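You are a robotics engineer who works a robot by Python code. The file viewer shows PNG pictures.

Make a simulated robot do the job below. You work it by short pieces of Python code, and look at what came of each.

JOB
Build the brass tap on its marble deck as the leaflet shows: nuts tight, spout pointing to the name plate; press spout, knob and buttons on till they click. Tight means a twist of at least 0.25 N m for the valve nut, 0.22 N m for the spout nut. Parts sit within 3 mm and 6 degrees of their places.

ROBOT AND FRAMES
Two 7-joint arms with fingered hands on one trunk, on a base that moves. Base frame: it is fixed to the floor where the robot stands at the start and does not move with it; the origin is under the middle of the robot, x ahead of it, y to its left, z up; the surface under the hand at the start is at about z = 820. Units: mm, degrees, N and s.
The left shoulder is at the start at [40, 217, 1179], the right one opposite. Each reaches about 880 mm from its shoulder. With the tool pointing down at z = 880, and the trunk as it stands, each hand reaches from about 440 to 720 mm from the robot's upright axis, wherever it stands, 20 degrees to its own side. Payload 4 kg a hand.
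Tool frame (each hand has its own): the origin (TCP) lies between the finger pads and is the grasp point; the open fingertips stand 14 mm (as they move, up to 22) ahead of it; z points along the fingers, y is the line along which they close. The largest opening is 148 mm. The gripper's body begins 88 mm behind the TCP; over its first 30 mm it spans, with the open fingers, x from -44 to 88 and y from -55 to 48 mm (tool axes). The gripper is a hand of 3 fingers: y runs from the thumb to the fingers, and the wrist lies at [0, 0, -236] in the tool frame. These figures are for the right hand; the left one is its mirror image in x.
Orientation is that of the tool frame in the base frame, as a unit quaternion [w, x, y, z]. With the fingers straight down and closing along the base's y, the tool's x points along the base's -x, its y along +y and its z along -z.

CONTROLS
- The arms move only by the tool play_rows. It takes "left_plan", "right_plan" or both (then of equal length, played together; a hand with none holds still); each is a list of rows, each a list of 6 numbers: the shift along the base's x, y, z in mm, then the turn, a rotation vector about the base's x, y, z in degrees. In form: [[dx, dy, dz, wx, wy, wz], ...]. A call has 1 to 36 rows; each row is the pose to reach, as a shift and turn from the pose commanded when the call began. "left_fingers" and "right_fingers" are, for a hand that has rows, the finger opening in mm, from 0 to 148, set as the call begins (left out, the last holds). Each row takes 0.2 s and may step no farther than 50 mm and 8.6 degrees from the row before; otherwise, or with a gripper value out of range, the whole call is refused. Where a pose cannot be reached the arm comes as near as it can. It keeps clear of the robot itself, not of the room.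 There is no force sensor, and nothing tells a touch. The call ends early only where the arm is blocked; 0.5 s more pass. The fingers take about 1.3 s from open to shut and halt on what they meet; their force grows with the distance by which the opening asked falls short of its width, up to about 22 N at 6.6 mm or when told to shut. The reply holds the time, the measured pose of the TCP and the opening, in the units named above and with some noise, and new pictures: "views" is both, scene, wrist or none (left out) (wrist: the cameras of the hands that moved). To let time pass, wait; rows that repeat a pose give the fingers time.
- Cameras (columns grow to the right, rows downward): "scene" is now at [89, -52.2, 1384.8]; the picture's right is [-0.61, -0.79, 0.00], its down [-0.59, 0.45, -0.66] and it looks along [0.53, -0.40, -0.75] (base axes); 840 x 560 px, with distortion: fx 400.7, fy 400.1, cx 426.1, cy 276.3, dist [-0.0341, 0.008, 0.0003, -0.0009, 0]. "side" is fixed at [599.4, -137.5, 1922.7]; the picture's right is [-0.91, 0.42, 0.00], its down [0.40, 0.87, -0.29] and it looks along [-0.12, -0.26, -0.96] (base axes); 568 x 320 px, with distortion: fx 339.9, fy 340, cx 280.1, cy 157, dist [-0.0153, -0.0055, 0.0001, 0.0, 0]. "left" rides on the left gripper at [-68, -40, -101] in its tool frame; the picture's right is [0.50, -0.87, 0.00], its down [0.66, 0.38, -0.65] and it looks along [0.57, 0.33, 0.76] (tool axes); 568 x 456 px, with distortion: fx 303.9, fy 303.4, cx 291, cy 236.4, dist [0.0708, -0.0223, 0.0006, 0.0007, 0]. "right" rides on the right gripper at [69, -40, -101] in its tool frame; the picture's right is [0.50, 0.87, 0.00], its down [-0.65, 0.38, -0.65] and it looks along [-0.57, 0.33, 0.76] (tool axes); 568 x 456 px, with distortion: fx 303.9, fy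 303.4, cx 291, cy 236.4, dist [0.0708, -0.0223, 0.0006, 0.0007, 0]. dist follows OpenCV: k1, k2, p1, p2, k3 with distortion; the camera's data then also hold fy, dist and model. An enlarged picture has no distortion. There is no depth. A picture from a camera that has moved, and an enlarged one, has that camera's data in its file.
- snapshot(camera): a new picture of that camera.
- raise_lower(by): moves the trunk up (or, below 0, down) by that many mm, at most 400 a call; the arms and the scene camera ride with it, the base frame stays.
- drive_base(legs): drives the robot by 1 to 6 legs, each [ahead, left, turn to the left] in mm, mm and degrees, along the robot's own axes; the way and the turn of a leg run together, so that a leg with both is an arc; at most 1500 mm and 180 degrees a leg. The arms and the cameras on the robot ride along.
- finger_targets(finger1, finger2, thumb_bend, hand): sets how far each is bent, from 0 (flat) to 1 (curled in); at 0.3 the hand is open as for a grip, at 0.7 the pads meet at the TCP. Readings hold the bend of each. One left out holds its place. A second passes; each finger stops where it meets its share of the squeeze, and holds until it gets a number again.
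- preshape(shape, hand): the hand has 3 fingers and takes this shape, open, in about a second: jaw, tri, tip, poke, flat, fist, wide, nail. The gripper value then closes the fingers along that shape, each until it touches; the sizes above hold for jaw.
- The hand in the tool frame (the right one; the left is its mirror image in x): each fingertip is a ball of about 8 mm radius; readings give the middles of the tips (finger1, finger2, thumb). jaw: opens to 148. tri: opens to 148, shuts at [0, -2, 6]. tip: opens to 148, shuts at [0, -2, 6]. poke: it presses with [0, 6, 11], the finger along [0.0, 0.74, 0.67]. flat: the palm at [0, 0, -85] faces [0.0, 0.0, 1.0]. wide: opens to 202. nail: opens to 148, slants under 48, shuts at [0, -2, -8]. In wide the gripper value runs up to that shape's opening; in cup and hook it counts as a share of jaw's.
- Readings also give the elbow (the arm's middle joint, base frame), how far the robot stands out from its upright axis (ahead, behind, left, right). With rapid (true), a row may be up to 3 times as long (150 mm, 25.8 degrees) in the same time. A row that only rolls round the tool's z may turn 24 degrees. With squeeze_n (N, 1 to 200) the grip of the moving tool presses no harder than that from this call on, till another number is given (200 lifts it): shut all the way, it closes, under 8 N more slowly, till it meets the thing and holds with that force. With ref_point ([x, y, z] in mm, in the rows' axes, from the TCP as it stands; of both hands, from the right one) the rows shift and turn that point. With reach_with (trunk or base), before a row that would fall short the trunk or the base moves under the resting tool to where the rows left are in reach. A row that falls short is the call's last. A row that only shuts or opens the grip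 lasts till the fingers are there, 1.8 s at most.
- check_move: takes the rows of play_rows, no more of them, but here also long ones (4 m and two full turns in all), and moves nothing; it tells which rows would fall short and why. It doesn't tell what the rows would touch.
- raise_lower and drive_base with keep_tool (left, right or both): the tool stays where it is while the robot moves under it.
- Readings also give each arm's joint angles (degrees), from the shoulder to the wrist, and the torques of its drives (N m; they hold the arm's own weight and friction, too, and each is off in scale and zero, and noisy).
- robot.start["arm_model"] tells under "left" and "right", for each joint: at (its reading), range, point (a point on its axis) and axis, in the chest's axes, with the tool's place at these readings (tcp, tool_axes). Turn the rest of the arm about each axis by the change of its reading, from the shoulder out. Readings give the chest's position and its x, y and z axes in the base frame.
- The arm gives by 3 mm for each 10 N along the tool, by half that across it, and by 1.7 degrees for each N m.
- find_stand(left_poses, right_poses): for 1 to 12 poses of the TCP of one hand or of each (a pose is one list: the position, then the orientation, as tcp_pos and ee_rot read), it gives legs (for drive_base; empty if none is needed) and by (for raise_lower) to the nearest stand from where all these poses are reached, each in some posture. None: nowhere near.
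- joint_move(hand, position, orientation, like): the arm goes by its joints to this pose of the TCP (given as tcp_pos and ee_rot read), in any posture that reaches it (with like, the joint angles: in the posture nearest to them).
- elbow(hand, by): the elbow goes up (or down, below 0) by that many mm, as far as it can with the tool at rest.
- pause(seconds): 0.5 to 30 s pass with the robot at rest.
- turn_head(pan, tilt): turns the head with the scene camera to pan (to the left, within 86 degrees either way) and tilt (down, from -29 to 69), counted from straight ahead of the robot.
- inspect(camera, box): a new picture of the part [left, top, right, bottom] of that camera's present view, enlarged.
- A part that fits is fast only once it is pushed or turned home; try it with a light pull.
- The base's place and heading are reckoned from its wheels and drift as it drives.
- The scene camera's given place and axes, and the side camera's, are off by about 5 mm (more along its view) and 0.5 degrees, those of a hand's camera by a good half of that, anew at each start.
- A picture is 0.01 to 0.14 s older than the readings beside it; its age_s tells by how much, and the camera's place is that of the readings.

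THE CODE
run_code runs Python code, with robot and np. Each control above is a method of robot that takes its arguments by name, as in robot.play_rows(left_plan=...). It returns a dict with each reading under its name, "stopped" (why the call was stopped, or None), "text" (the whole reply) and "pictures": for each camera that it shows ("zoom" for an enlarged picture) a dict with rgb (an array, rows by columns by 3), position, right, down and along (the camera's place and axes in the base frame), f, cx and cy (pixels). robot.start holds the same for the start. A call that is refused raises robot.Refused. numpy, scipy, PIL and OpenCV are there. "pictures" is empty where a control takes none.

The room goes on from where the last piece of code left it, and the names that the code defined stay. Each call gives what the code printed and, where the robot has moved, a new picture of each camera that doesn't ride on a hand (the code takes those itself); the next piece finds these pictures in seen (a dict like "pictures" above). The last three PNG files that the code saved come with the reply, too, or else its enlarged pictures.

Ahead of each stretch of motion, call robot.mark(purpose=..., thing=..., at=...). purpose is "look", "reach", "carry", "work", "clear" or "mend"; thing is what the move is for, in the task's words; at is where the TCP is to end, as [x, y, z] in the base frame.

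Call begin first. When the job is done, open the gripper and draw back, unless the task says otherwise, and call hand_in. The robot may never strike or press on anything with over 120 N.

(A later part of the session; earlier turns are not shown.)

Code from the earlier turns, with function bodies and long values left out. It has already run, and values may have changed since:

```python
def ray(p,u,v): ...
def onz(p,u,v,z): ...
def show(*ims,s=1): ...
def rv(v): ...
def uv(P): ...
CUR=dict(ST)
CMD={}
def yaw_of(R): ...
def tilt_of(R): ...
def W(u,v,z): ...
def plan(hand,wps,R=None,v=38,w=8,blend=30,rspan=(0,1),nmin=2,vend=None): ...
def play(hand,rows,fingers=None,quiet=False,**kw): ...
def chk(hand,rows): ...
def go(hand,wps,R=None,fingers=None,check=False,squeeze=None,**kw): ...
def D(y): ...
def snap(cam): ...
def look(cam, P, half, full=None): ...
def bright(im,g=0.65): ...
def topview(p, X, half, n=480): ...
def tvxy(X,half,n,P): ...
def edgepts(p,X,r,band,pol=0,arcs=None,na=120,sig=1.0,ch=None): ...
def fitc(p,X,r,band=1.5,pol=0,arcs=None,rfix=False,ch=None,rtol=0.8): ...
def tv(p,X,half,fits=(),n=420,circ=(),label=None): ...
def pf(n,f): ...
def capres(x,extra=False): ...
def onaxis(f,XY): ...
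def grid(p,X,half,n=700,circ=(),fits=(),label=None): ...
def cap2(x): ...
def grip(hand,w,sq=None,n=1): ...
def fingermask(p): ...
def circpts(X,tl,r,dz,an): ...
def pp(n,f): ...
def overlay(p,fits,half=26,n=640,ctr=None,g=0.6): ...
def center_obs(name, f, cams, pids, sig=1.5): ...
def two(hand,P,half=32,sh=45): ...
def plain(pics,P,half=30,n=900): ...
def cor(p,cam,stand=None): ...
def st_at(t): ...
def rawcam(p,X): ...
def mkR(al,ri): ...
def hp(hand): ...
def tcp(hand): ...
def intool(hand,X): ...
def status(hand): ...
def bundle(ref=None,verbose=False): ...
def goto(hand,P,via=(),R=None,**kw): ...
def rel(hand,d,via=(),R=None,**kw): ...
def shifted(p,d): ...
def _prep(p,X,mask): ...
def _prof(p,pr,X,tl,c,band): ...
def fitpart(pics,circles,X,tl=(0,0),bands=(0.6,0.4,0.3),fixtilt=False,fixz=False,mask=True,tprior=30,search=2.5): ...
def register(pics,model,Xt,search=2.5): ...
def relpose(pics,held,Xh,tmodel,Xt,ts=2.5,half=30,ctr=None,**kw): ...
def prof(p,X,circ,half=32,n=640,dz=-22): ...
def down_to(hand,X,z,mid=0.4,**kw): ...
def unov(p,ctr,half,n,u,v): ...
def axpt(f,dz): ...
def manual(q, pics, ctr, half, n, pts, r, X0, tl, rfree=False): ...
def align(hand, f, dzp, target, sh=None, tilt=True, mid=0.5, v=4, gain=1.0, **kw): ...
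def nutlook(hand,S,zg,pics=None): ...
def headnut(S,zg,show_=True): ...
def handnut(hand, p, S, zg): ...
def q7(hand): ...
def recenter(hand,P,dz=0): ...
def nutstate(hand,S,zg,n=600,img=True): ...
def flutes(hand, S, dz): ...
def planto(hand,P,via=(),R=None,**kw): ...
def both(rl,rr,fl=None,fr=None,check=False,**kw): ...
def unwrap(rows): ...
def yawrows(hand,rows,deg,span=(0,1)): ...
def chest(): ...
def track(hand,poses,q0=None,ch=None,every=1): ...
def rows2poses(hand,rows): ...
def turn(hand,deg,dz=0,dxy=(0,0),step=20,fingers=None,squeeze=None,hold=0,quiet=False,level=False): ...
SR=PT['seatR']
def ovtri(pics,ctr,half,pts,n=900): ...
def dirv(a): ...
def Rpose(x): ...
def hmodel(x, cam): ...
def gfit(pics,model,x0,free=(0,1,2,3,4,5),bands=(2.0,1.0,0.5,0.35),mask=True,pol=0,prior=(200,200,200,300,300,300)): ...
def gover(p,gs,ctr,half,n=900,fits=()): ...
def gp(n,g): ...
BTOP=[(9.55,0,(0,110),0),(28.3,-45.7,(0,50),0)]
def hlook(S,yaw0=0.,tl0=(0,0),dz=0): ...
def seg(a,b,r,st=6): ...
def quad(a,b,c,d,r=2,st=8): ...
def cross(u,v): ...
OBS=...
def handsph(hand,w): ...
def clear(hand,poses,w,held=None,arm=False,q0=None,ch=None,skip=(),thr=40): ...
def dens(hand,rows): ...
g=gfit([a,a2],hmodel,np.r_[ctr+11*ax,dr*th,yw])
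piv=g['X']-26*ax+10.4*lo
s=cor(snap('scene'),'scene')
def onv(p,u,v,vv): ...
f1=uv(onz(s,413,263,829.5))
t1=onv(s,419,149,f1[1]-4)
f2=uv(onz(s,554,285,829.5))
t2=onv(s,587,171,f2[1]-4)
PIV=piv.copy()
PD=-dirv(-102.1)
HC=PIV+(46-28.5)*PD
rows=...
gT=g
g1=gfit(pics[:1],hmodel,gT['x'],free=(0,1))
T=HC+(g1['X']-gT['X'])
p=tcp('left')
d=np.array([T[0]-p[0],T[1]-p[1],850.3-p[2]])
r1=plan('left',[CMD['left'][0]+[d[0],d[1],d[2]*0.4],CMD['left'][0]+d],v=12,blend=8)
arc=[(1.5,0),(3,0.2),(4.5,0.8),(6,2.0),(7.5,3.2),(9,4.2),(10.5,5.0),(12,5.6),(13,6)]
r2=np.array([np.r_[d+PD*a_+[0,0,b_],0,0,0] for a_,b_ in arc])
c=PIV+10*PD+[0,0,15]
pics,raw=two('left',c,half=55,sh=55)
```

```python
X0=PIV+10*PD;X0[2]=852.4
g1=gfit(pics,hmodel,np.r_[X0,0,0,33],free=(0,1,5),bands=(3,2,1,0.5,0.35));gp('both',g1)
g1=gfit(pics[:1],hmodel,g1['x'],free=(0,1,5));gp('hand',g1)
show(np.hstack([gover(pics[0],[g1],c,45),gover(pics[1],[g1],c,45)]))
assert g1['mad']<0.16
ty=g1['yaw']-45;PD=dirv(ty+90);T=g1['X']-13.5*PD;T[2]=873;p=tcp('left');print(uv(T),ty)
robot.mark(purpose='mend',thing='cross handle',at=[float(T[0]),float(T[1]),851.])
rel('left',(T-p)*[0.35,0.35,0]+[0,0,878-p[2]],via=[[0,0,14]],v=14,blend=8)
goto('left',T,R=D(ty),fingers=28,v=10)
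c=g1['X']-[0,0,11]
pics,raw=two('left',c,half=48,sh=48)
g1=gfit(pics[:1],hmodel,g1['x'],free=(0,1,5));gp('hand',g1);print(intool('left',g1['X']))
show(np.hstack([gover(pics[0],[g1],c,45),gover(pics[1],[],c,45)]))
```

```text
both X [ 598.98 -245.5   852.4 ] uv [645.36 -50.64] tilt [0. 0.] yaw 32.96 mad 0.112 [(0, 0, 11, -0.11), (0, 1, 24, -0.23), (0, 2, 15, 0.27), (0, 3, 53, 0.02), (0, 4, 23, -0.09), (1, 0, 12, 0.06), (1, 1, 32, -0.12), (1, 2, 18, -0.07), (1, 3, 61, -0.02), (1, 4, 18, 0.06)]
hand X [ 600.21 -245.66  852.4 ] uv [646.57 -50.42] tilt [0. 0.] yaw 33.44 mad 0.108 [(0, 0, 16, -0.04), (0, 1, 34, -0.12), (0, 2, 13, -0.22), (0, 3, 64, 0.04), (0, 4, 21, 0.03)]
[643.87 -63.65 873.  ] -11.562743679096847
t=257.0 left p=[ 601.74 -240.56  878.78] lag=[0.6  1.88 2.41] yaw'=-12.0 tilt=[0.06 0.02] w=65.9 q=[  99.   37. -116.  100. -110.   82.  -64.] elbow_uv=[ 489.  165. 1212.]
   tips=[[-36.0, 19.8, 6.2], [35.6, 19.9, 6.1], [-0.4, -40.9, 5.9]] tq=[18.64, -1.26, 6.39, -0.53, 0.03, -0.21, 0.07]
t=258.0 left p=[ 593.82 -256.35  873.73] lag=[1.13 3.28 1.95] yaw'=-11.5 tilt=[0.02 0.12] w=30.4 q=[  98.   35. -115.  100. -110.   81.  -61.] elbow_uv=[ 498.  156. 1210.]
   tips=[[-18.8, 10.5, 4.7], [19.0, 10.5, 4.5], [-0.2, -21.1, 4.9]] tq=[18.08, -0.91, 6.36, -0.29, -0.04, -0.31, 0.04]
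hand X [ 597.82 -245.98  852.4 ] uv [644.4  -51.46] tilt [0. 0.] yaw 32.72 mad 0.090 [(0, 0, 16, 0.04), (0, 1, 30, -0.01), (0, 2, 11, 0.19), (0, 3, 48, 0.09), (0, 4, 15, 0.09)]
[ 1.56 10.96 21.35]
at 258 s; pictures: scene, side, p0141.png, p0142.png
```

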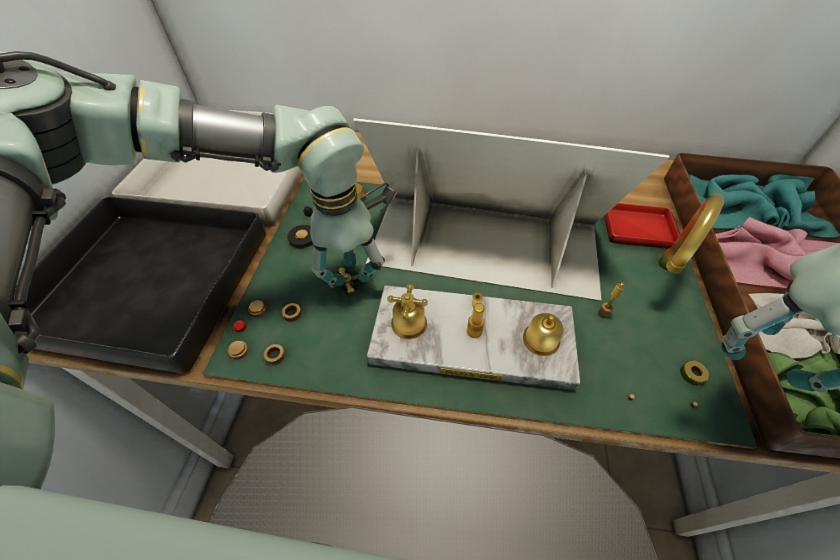

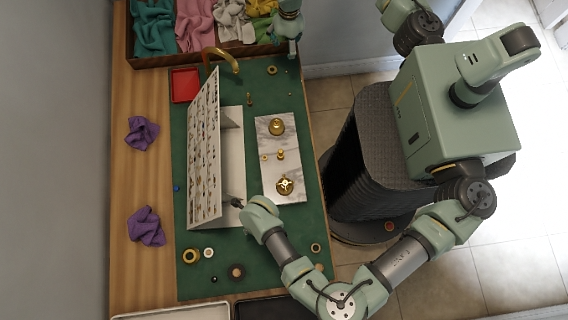

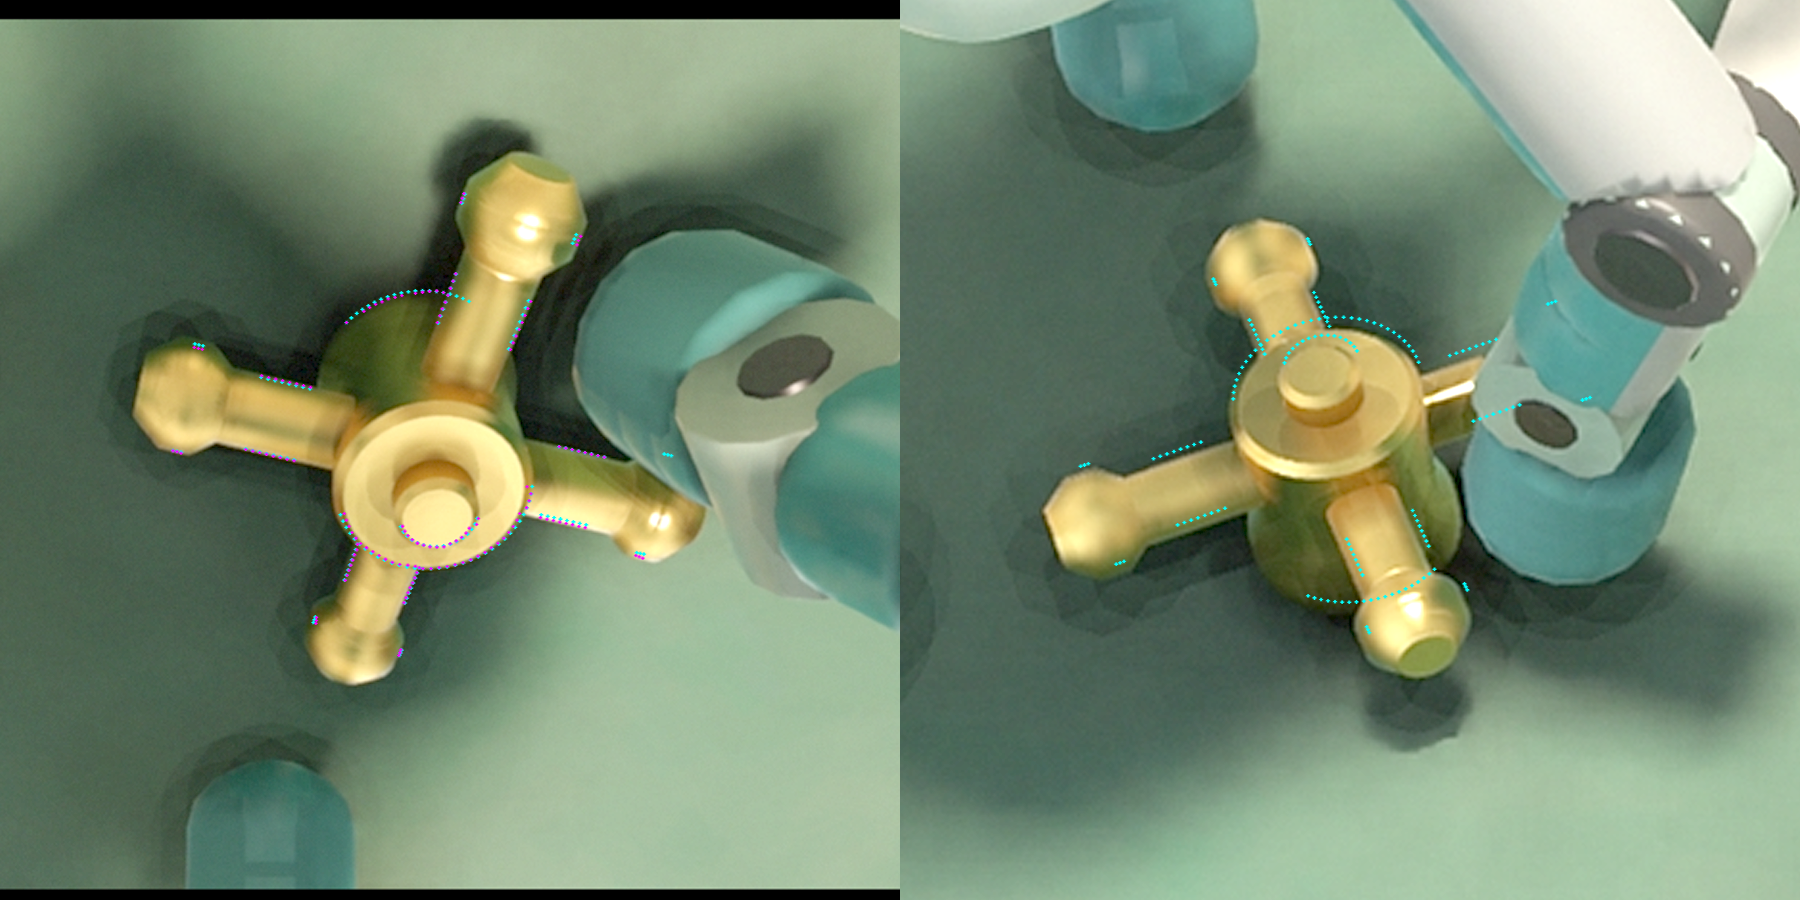

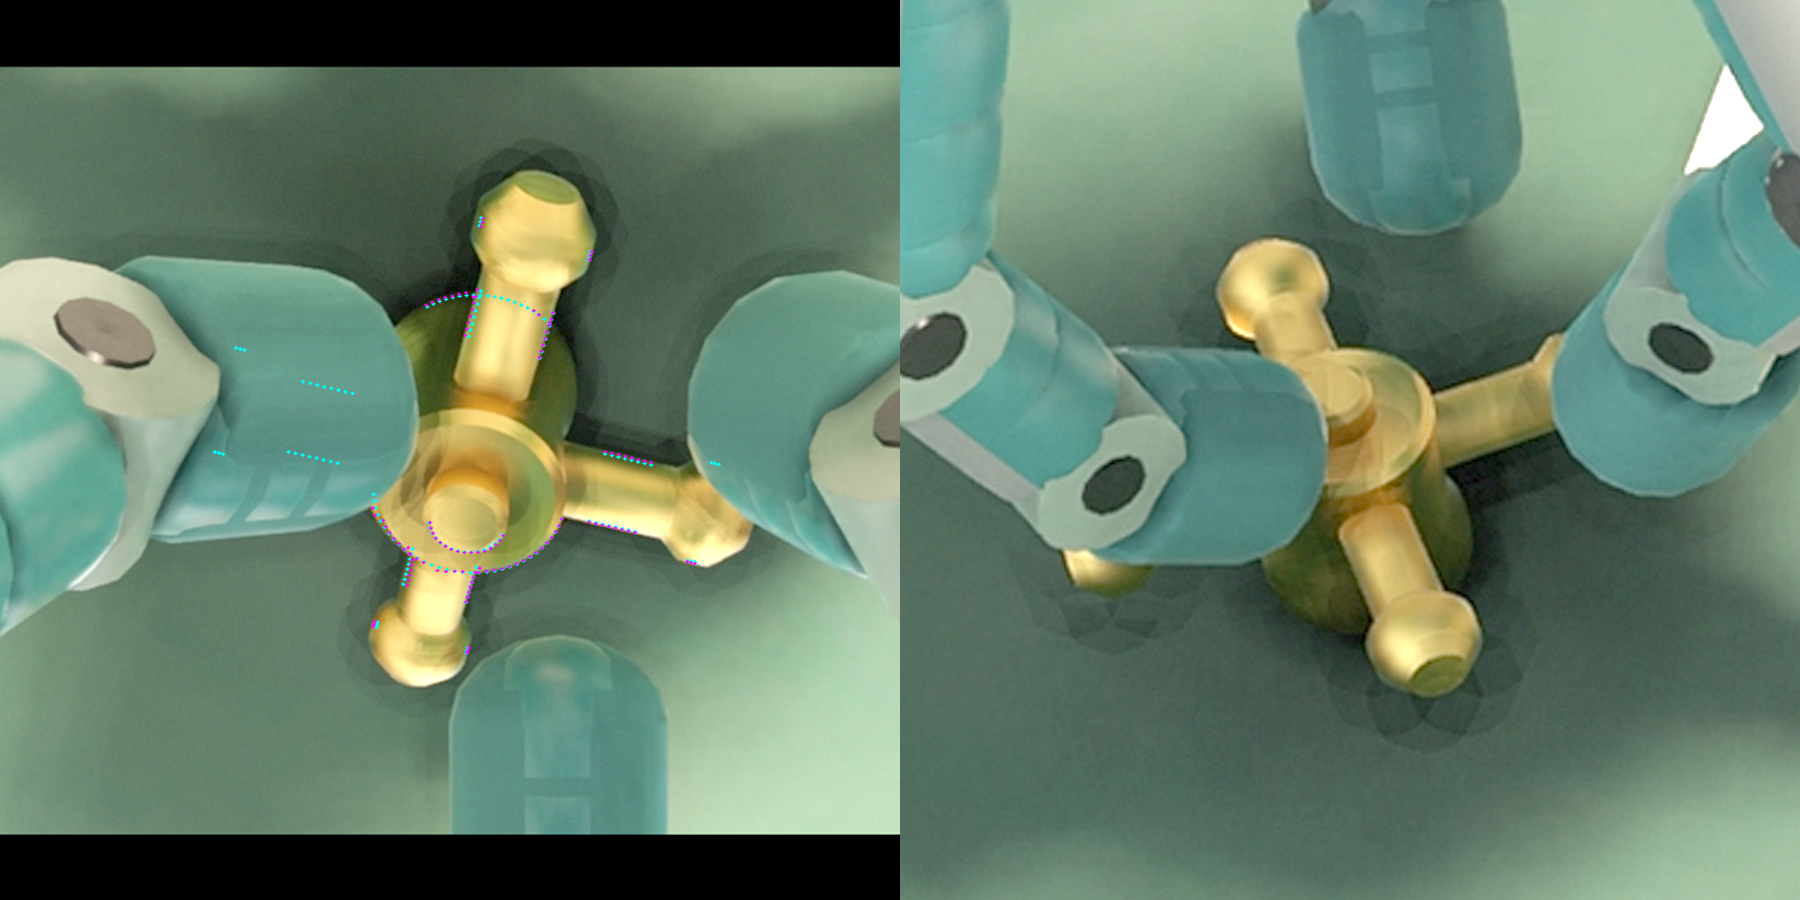

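```python
PD=dirv(32.9+45);T=g1['X']-13.5*PD
down_to('left',T,850.5,mid=0.12,v=6,R=rv(np.radians([0,0,-0.5]))@CMD['left'][1])
pics,raw=two('left',c,half=48,sh=48)
g1=gfit(pics[:1],hmodel,g1['x'],free=(0,1,5));gp('hand',g1);print(intool('left',g1['X']))
show(np.hstack([gover(pics[0],[g1],c,45),gover(pics[1],[],c,45)]))
```

```text
shift [ -2.73  -1.33 -23.23]
t=260.0 left p=[ 591.44 -257.45  850.01] lag=[-0.94  2.71  0.48] yaw'=-12.1 tilt=[-0.07  0.21] w=27.7 q=[  95.   34. -115.   99. -112.   79.  -60.] elbow_uv=[ 501.  153. 1196.]
   tips=[[-18.9, 11.2, 6.0], [18.7, 10.6, 6.3], [-0.8, -21.7, 5.6]] tq=[18.12, -0.7, 6.26, -0.17, -0.11, -0.34, 0.11]
hand X [ 598.81 -245.97  852.4 ] uv [645.34 -51.14] tilt [0. 0.] yaw 33.43 mad 0.100 [(0, 0, 16, 0.02), (0, 1, 33, 0.02), (0, 2, 11, 0.09), (0, 3, 60, 0.08), (0, 4, 21, 0.13)]
[-0.67 13.63 -2.36]
at 260 s; pictures: scene, side, p0143.png
```

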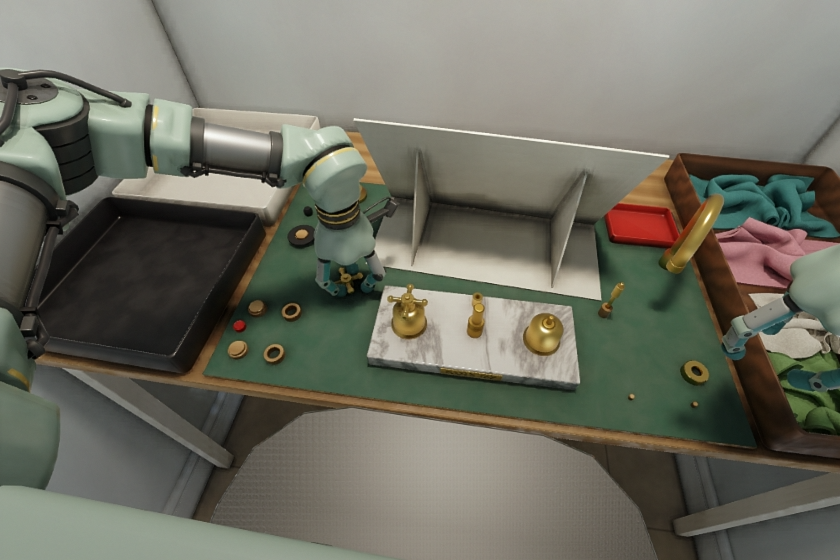

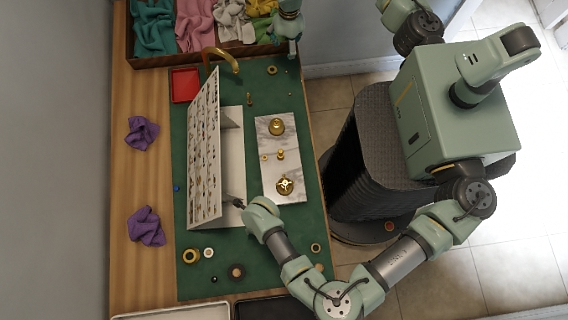

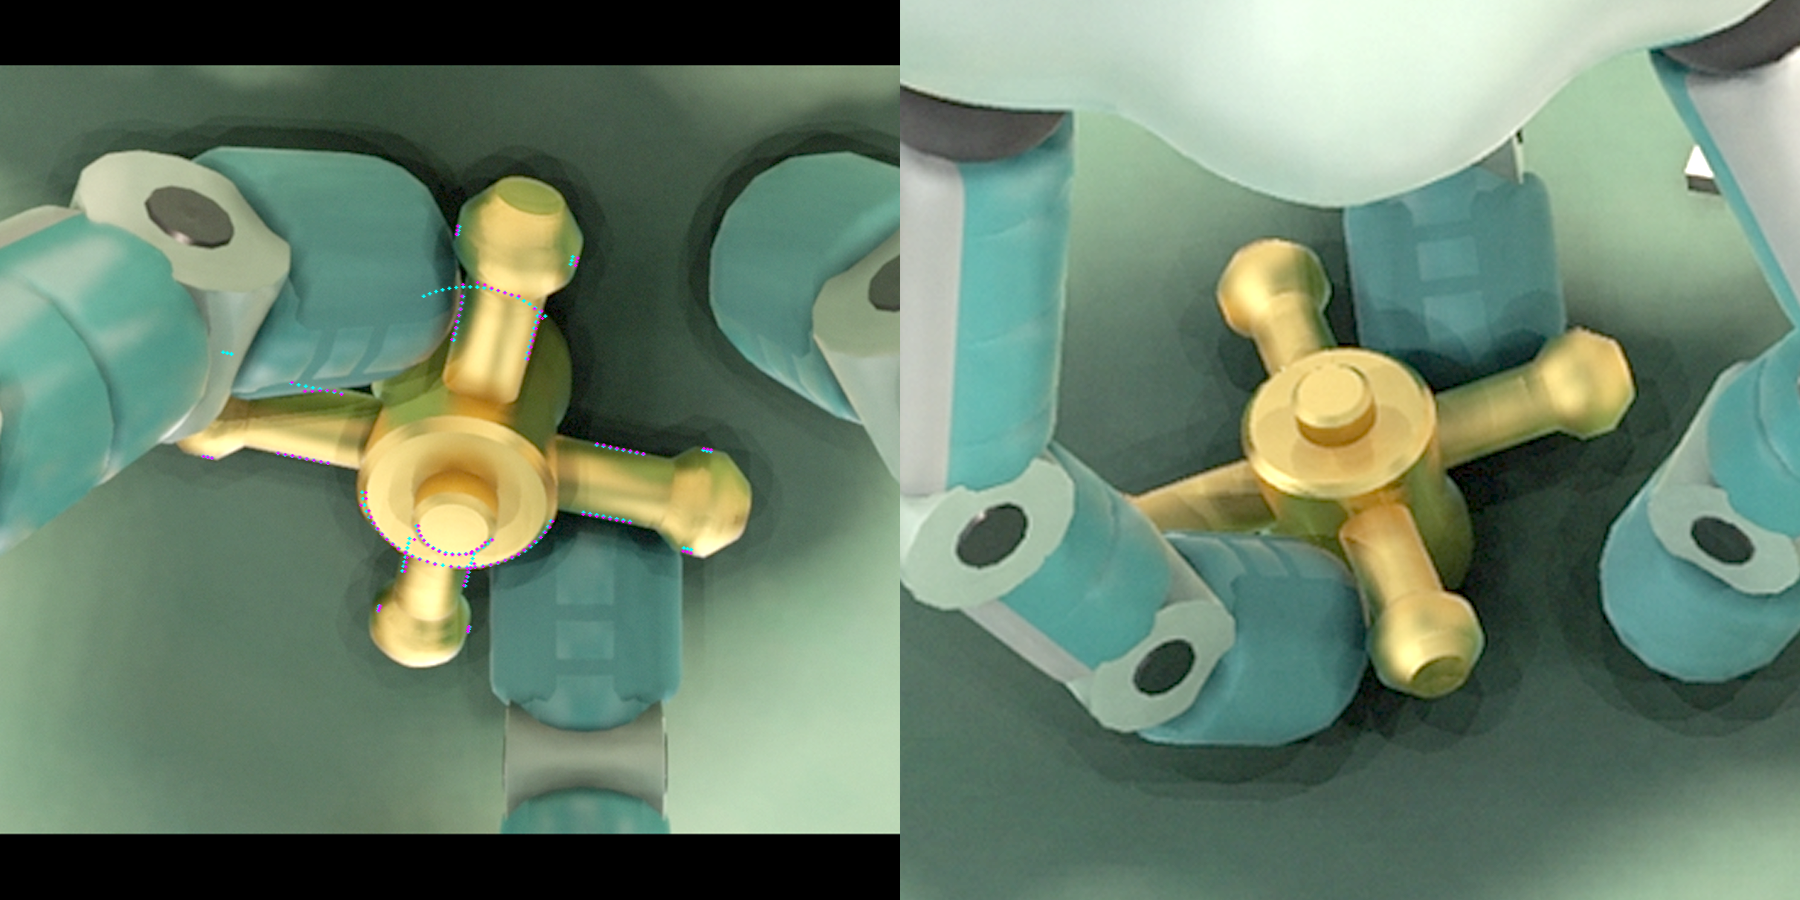

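```python
d=hp('left')[1]@np.array([-0.6,1.8,0]);d[2]=0
play('left',[np.r_[d,0,0,0]]*6,fingers=0,squeeze_n=12)
print(CUR['left_bend'])
pics,raw=two('left',c,half=48,sh=48)
g1=gfit(pics[:1],hmodel,g1['x'],free=(0,1,3,4,5));gp('hand',g1);print(intool('left',g1['X']))
show(np.hstack([gover(pics[0],[g1],c,45),gover(pics[1],[],c,45)]))
```

```text
t=261.7 left p=[ 592.18 -255.9   849.4 ] lag=[0.25 0.65 1.48] yaw'=-12.0 tilt=[-0.18  0.14] w=11.4 q=[  95.   34. -116.   99. -112.   79.  -60.] elbow_uv=[ 504.  154. 1197.]
   tips=[[-14.8, 8.0, 5.1], [14.8, 8.0, 4.9], [-0.5, -4.8, 4.1]] tq=[18.68, -0.69, 6.39, 0.02, -0.05, -0.28, 0.06]
[0.66, 0.66, 0.71]
hand X [ 597.47 -246.03  852.4 ] uv [644.08 -51.61] tilt [-7.4   5.34] yaw 31.24 mad 0.137 [(0, 0, 16, 0.0), (0, 1, 28, -0.03), (0, 2, 7, 0.03), (0, 3, 36, 0.02), (0, 4, 15, -0.1)]
[ 0.34 11.2  -2.99]
at 262 s; pictures: scene, side, p0144.png
```

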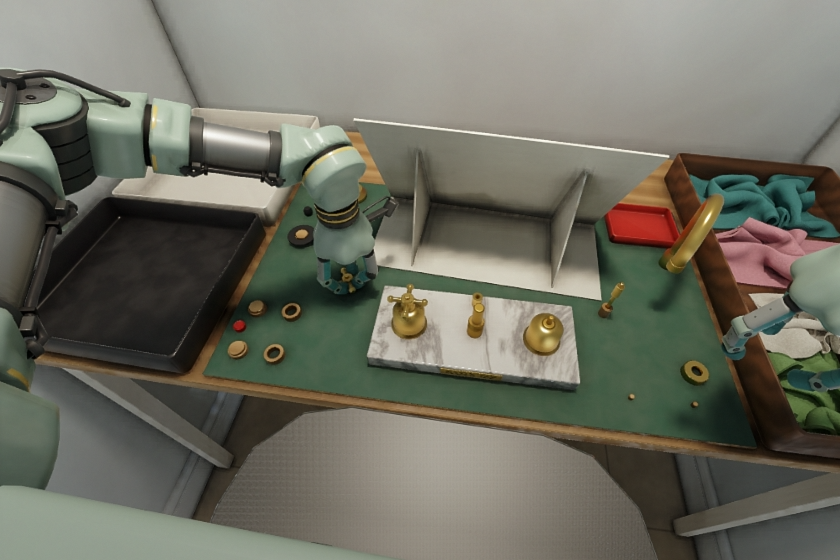

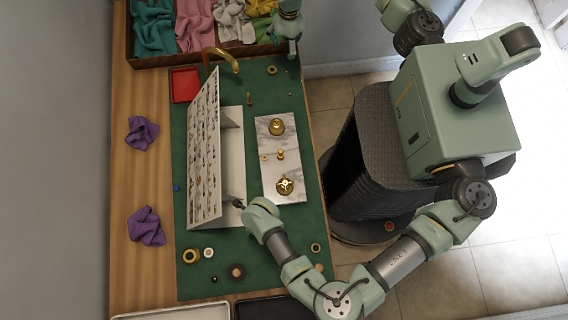

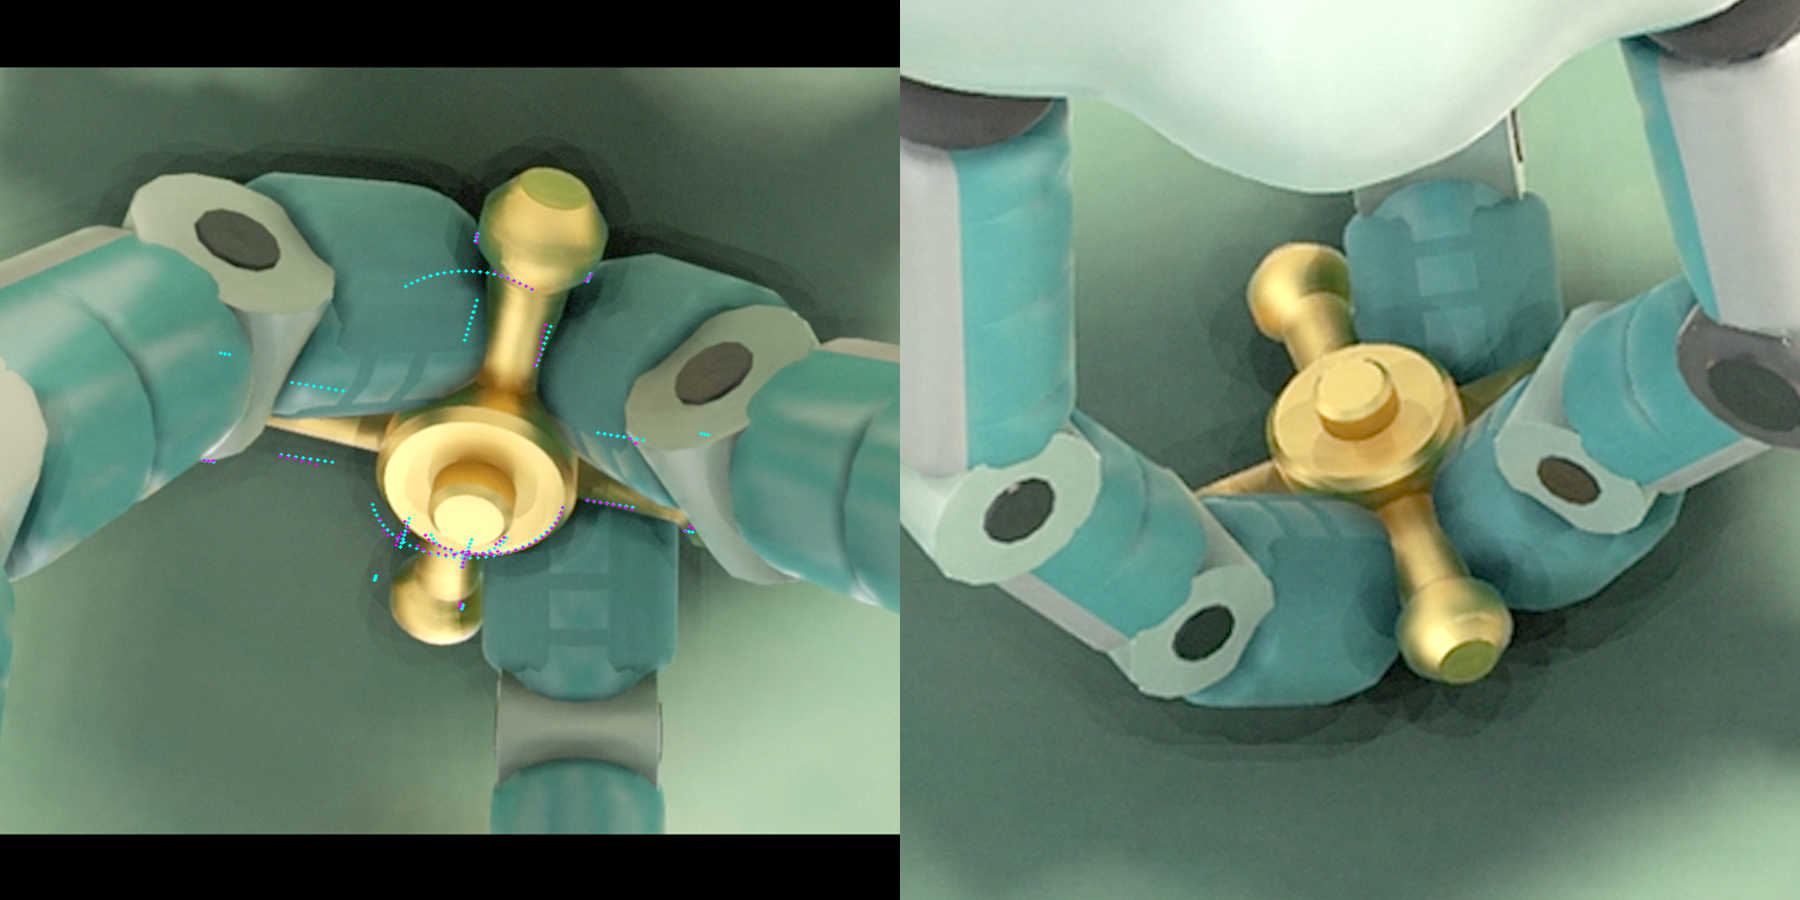

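```python
def hand_handle(h0,yaw0,tl0=(0,0),shw=True):
    p,R=hp('left');X0=p+R@np.array(h0);c=X0-[0,0,11]
    pics,raw=two('left',c,half=48,sh=48)
    g=gfit(pics[:1],hmodel,np.r_[X0,tl0,yaw0],free=(0,1),bands=(2,1.2,0.8));g=gfit(pics[:1],hmodel,g['x'],bands=(0.8,0.5,0.35));gp('hand',g);print('intool',intool('left',g['X']))
    g2=gfit(pics[1:],hmodel,g['x'],free=(0,1),bands=(2.5,1.2,0.8));g2=gfit(pics[1:],hmodel,g2['x'],free=(0,1,3,4,5),bands=(0.8,0.5,0.35));gp('scene',g2)
    if shw: show(np.hstack([gover(pics[0],[g],c,45),gover(pics[1],[g2],c,45)]))
    return g,g2
g1,g2=hand_handle([-0.2,9.3,-2.5],33)
robot.mark(purpose='carry',thing='cross handle',at=[float(SR[0]),float(SR[1]),927.])
h0=intool('left',g1['X'])
rel('left',[0,0,40],v=9)
g1,g2=hand_handle(h0,g1['yaw'],g1['tl'])
```

```text
hand X [ 597.46 -246.55  850.51] uv [644.22 -52.11] tilt [1.35 2.19] yaw 32.07 mad 0.084 [(0, 0, 16, 0.21), (0, 1, 34, 0.02), (0, 2, 11, -0.04), (0, 3, 44, -0.05), (0, 4, 17, 0.0)]
intool [ 0.08 10.74 -1.1 ]
scene X [ 600.62 -247.54  850.51] uv [647.54 -52.09] tilt [1.66 3.02] yaw 33.63 mad 0.051 [(0, 0, 11, -0.05), (0, 1, 34, -0.03), (0, 2, 9, 0.13), (0, 3, 28, 0.02), (0, 4, 12, 0.07)]
t=263.6 left p=[ 593.68 -256.5   889.05] lag=[0.25 1.45 1.68] yaw'=-12.1 tilt=[-0.06  0.17] w=11.1 q=[ 100.   35. -115.  101. -110.   83.  -62.] elbow_uv=[ 496.  159. 1220.]
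   tips=[[-14.9, 7.7, 5.2], [14.4, 7.4, 4.6], [-0.5, -6.2, 5.6]] tq=[19.19, -0.71, 6.55, -0.74, 0.02, -0.18, 0.03]
hand X [ 598.94 -247.74  890.54] uv [646.01 -52.79] tilt [0.76 2.56] yaw 32.17 mad 0.077 [(0, 0, 16, 0.0), (0, 1, 34, -0.02), (0, 2, 11, 0.02), (0, 3, 42, -0.02), (0, 4, 18, 0.06)]
intool [-0.19 10.22 -1.47]
scene X [ 600.   -248.68  890.54] uv [647.3  -53.35] tilt [-1.4   0.89] yaw 33.67 mad 0.079 [(0, 0, 14, 0.07), (0, 1, 34, -0.04), (0, 2, 12, -0.03), (0, 3, 31, 0.02), (0, 4, 9, 0.13)]
at 264 s; pictures: scene, side, p0145.png, p0146.png
```

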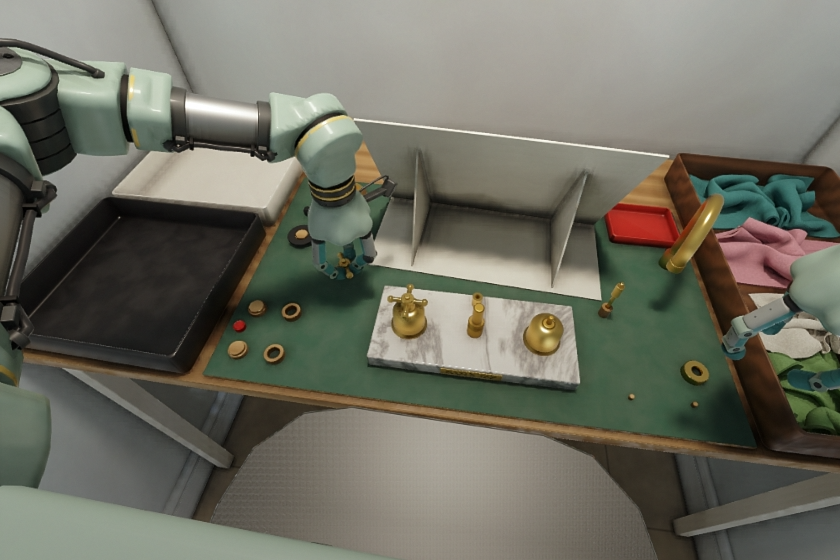

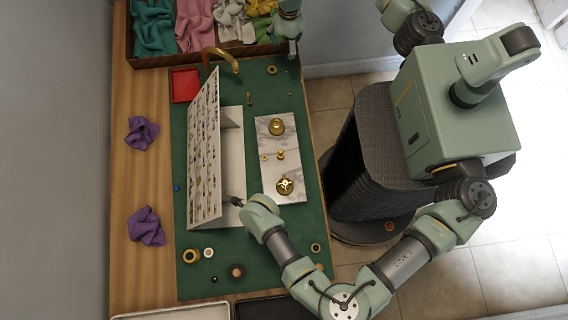

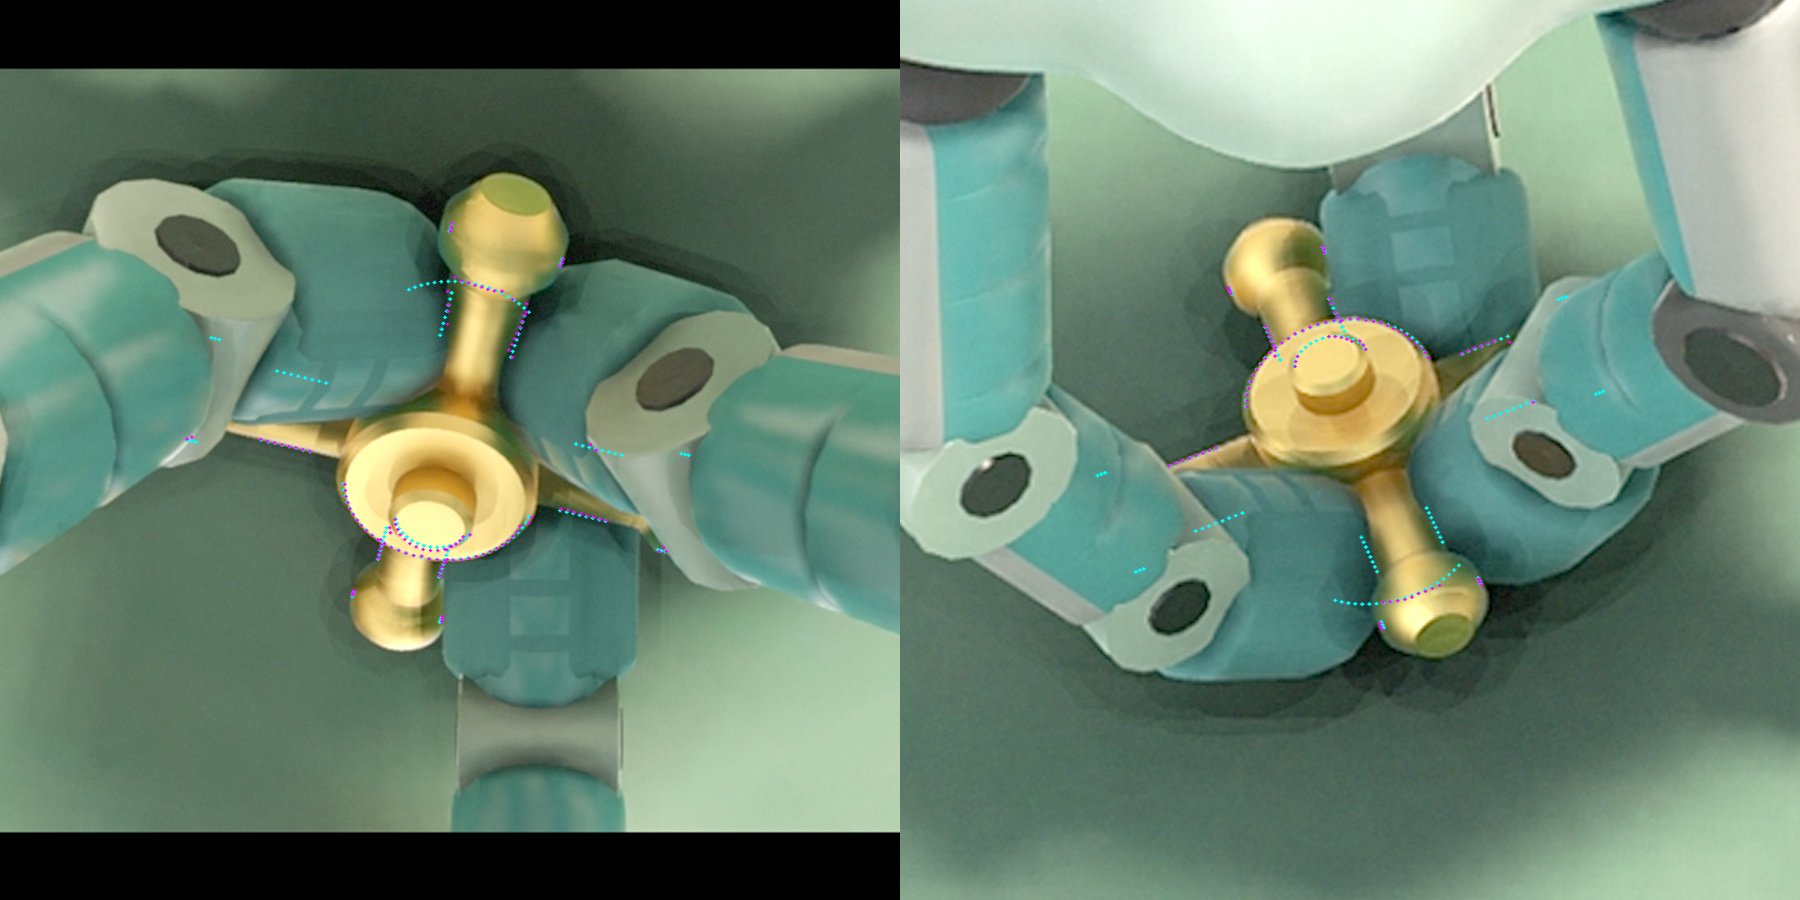

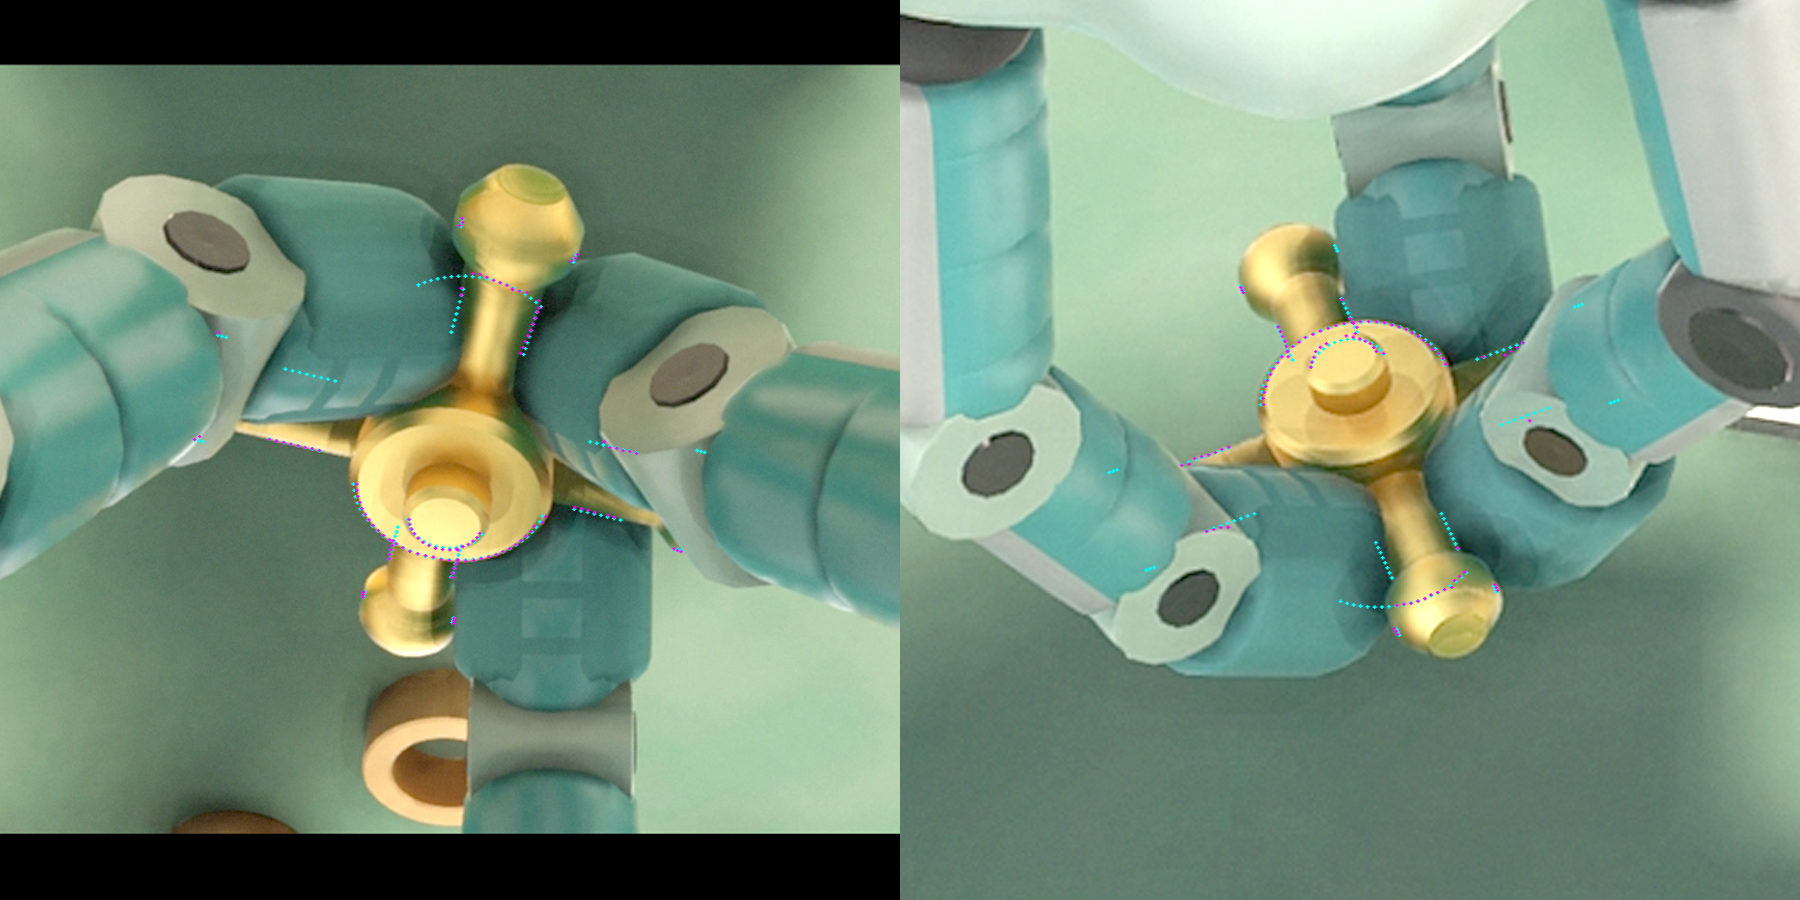

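```python
hin=np.array([0,10.3,-1.4]);Rn=D(45.1);T=np.array([SR[0],SR[1],954.])-Rn@hin;pl=tcp('left')
rows=planto('left',T,via=[W(625,-70,940),W(568,-120,978),W(566,-310,976)],R=Rn,v=28,blend=35,rspan=(0.15,0.9))
HELD=seg(hin+[0,0,6],hin+[0,0,17],11)
b=clear('left',dens('left',rows),15,HELD,arm=True);r=chk('left',rows)
assert min(v[0] for v in b.values())>6 and 'every row' in r['text']
play('left',rows)
def hlook(S,yaw0=0.,tl0=(0,0),dz=0,reg=None):
    p,R=hp('left');X0=p+R@hin+[0,0,dz];c=np.array([S[0],S[1],(X0[2]+880)/2])
    pics,raw=two('left',c,half=56,sh=56)
    q,gs=register(pics,reg or BTOP,[S[0],S[1],899.7]);sh=q[0]['position']-pics[0]['position']
    g=gfit(q,hmodel,np.r_[X0+sh,tl0,yaw0],free=(0,1,2),bands=(2,1.2,0.8))
    g=gfit(q,hmodel,g['x'],bands=(0.8,0.5,0.35));gp('both',g);g['sh']=sh
    print('base',axpt(g,-26)-[S[0],S[1],917],'intool',intool('left',g['X']-sh))
    show(np.hstack([gover(p,[g],c,54,fits=[f]) for p,f in zip(q,gs)]))
    return g,q
g,q=hlook(SR,reg=[(9.55,0,(0,100),0,[1]),(28.3,-45.7,(0,70),0)])
```

```text
{'leaflet': (39.5, 4, [694, -136, 1049]), 'valveL': (19.8, 15, [564, -173, 962]), 'post': (27.9, 23, [560, -281, 960]), 'valveR': (9.0, 33, [566, -379, 937]), 'deck': (34.9, 0, [637, -86, 884])}
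17 every row is in reach
left fingertips at the last pose, as now bent (base frame): [[438.0, -530.0, 947.0], [411.0, -544.0, 947.0], [431.0, -549.0, 947.0]]
t=267.5 left p=[ 425.6  -541.26  953.89] lag=[-0.75  1.34  1.35] yaw'=45.0 tilt=[-0.13  0.04] w=10.6 q=[ 100.   -8. -101.   83. -107.   95.   16.] elbow_uv=[ 536. -112. 1236.]
   tips=[[-15.4, 4.9, 4.3], [13.8, 5.6, 4.9], [0.4, -7.0, 5.4]] tq=[18.13, 1.48, 6.61, -0.85, -0.14, -0.32, 0.11]
 reg 0 [-2.53  1.28  0.  ] mad 0.12 [(0, 0, 22, 0.04)]
 reg 1 [ 1.21 -1.71  0.  ] mad 0.05 [(0, 0, 23, 0.11), (0, 1, 33, -0.0)]
both X [ 425.05 -534.69  955.85] uv [ 568.15 -379.16] tilt [ 0.57 -1.38] yaw -1.78 mad 0.101 [(0, 0, 16, 0.15), (0, 1, 32, 0.11), (0, 2, 9, 0.05), (0, 3, 44, -0.04), (0, 4, 20, 0.14), (1, 0, 16, -0.04), (1, 1, 34, -0.02), (1, 2, 19, 0.11), (1, 3, 46, 0.04), (1, 4, 17, 0.1)]
base [ 1.07 -1.43 12.86] intool [-0.84  8.39 -1.94]
at 267 s; pictures: scene, side, p0147.png
```

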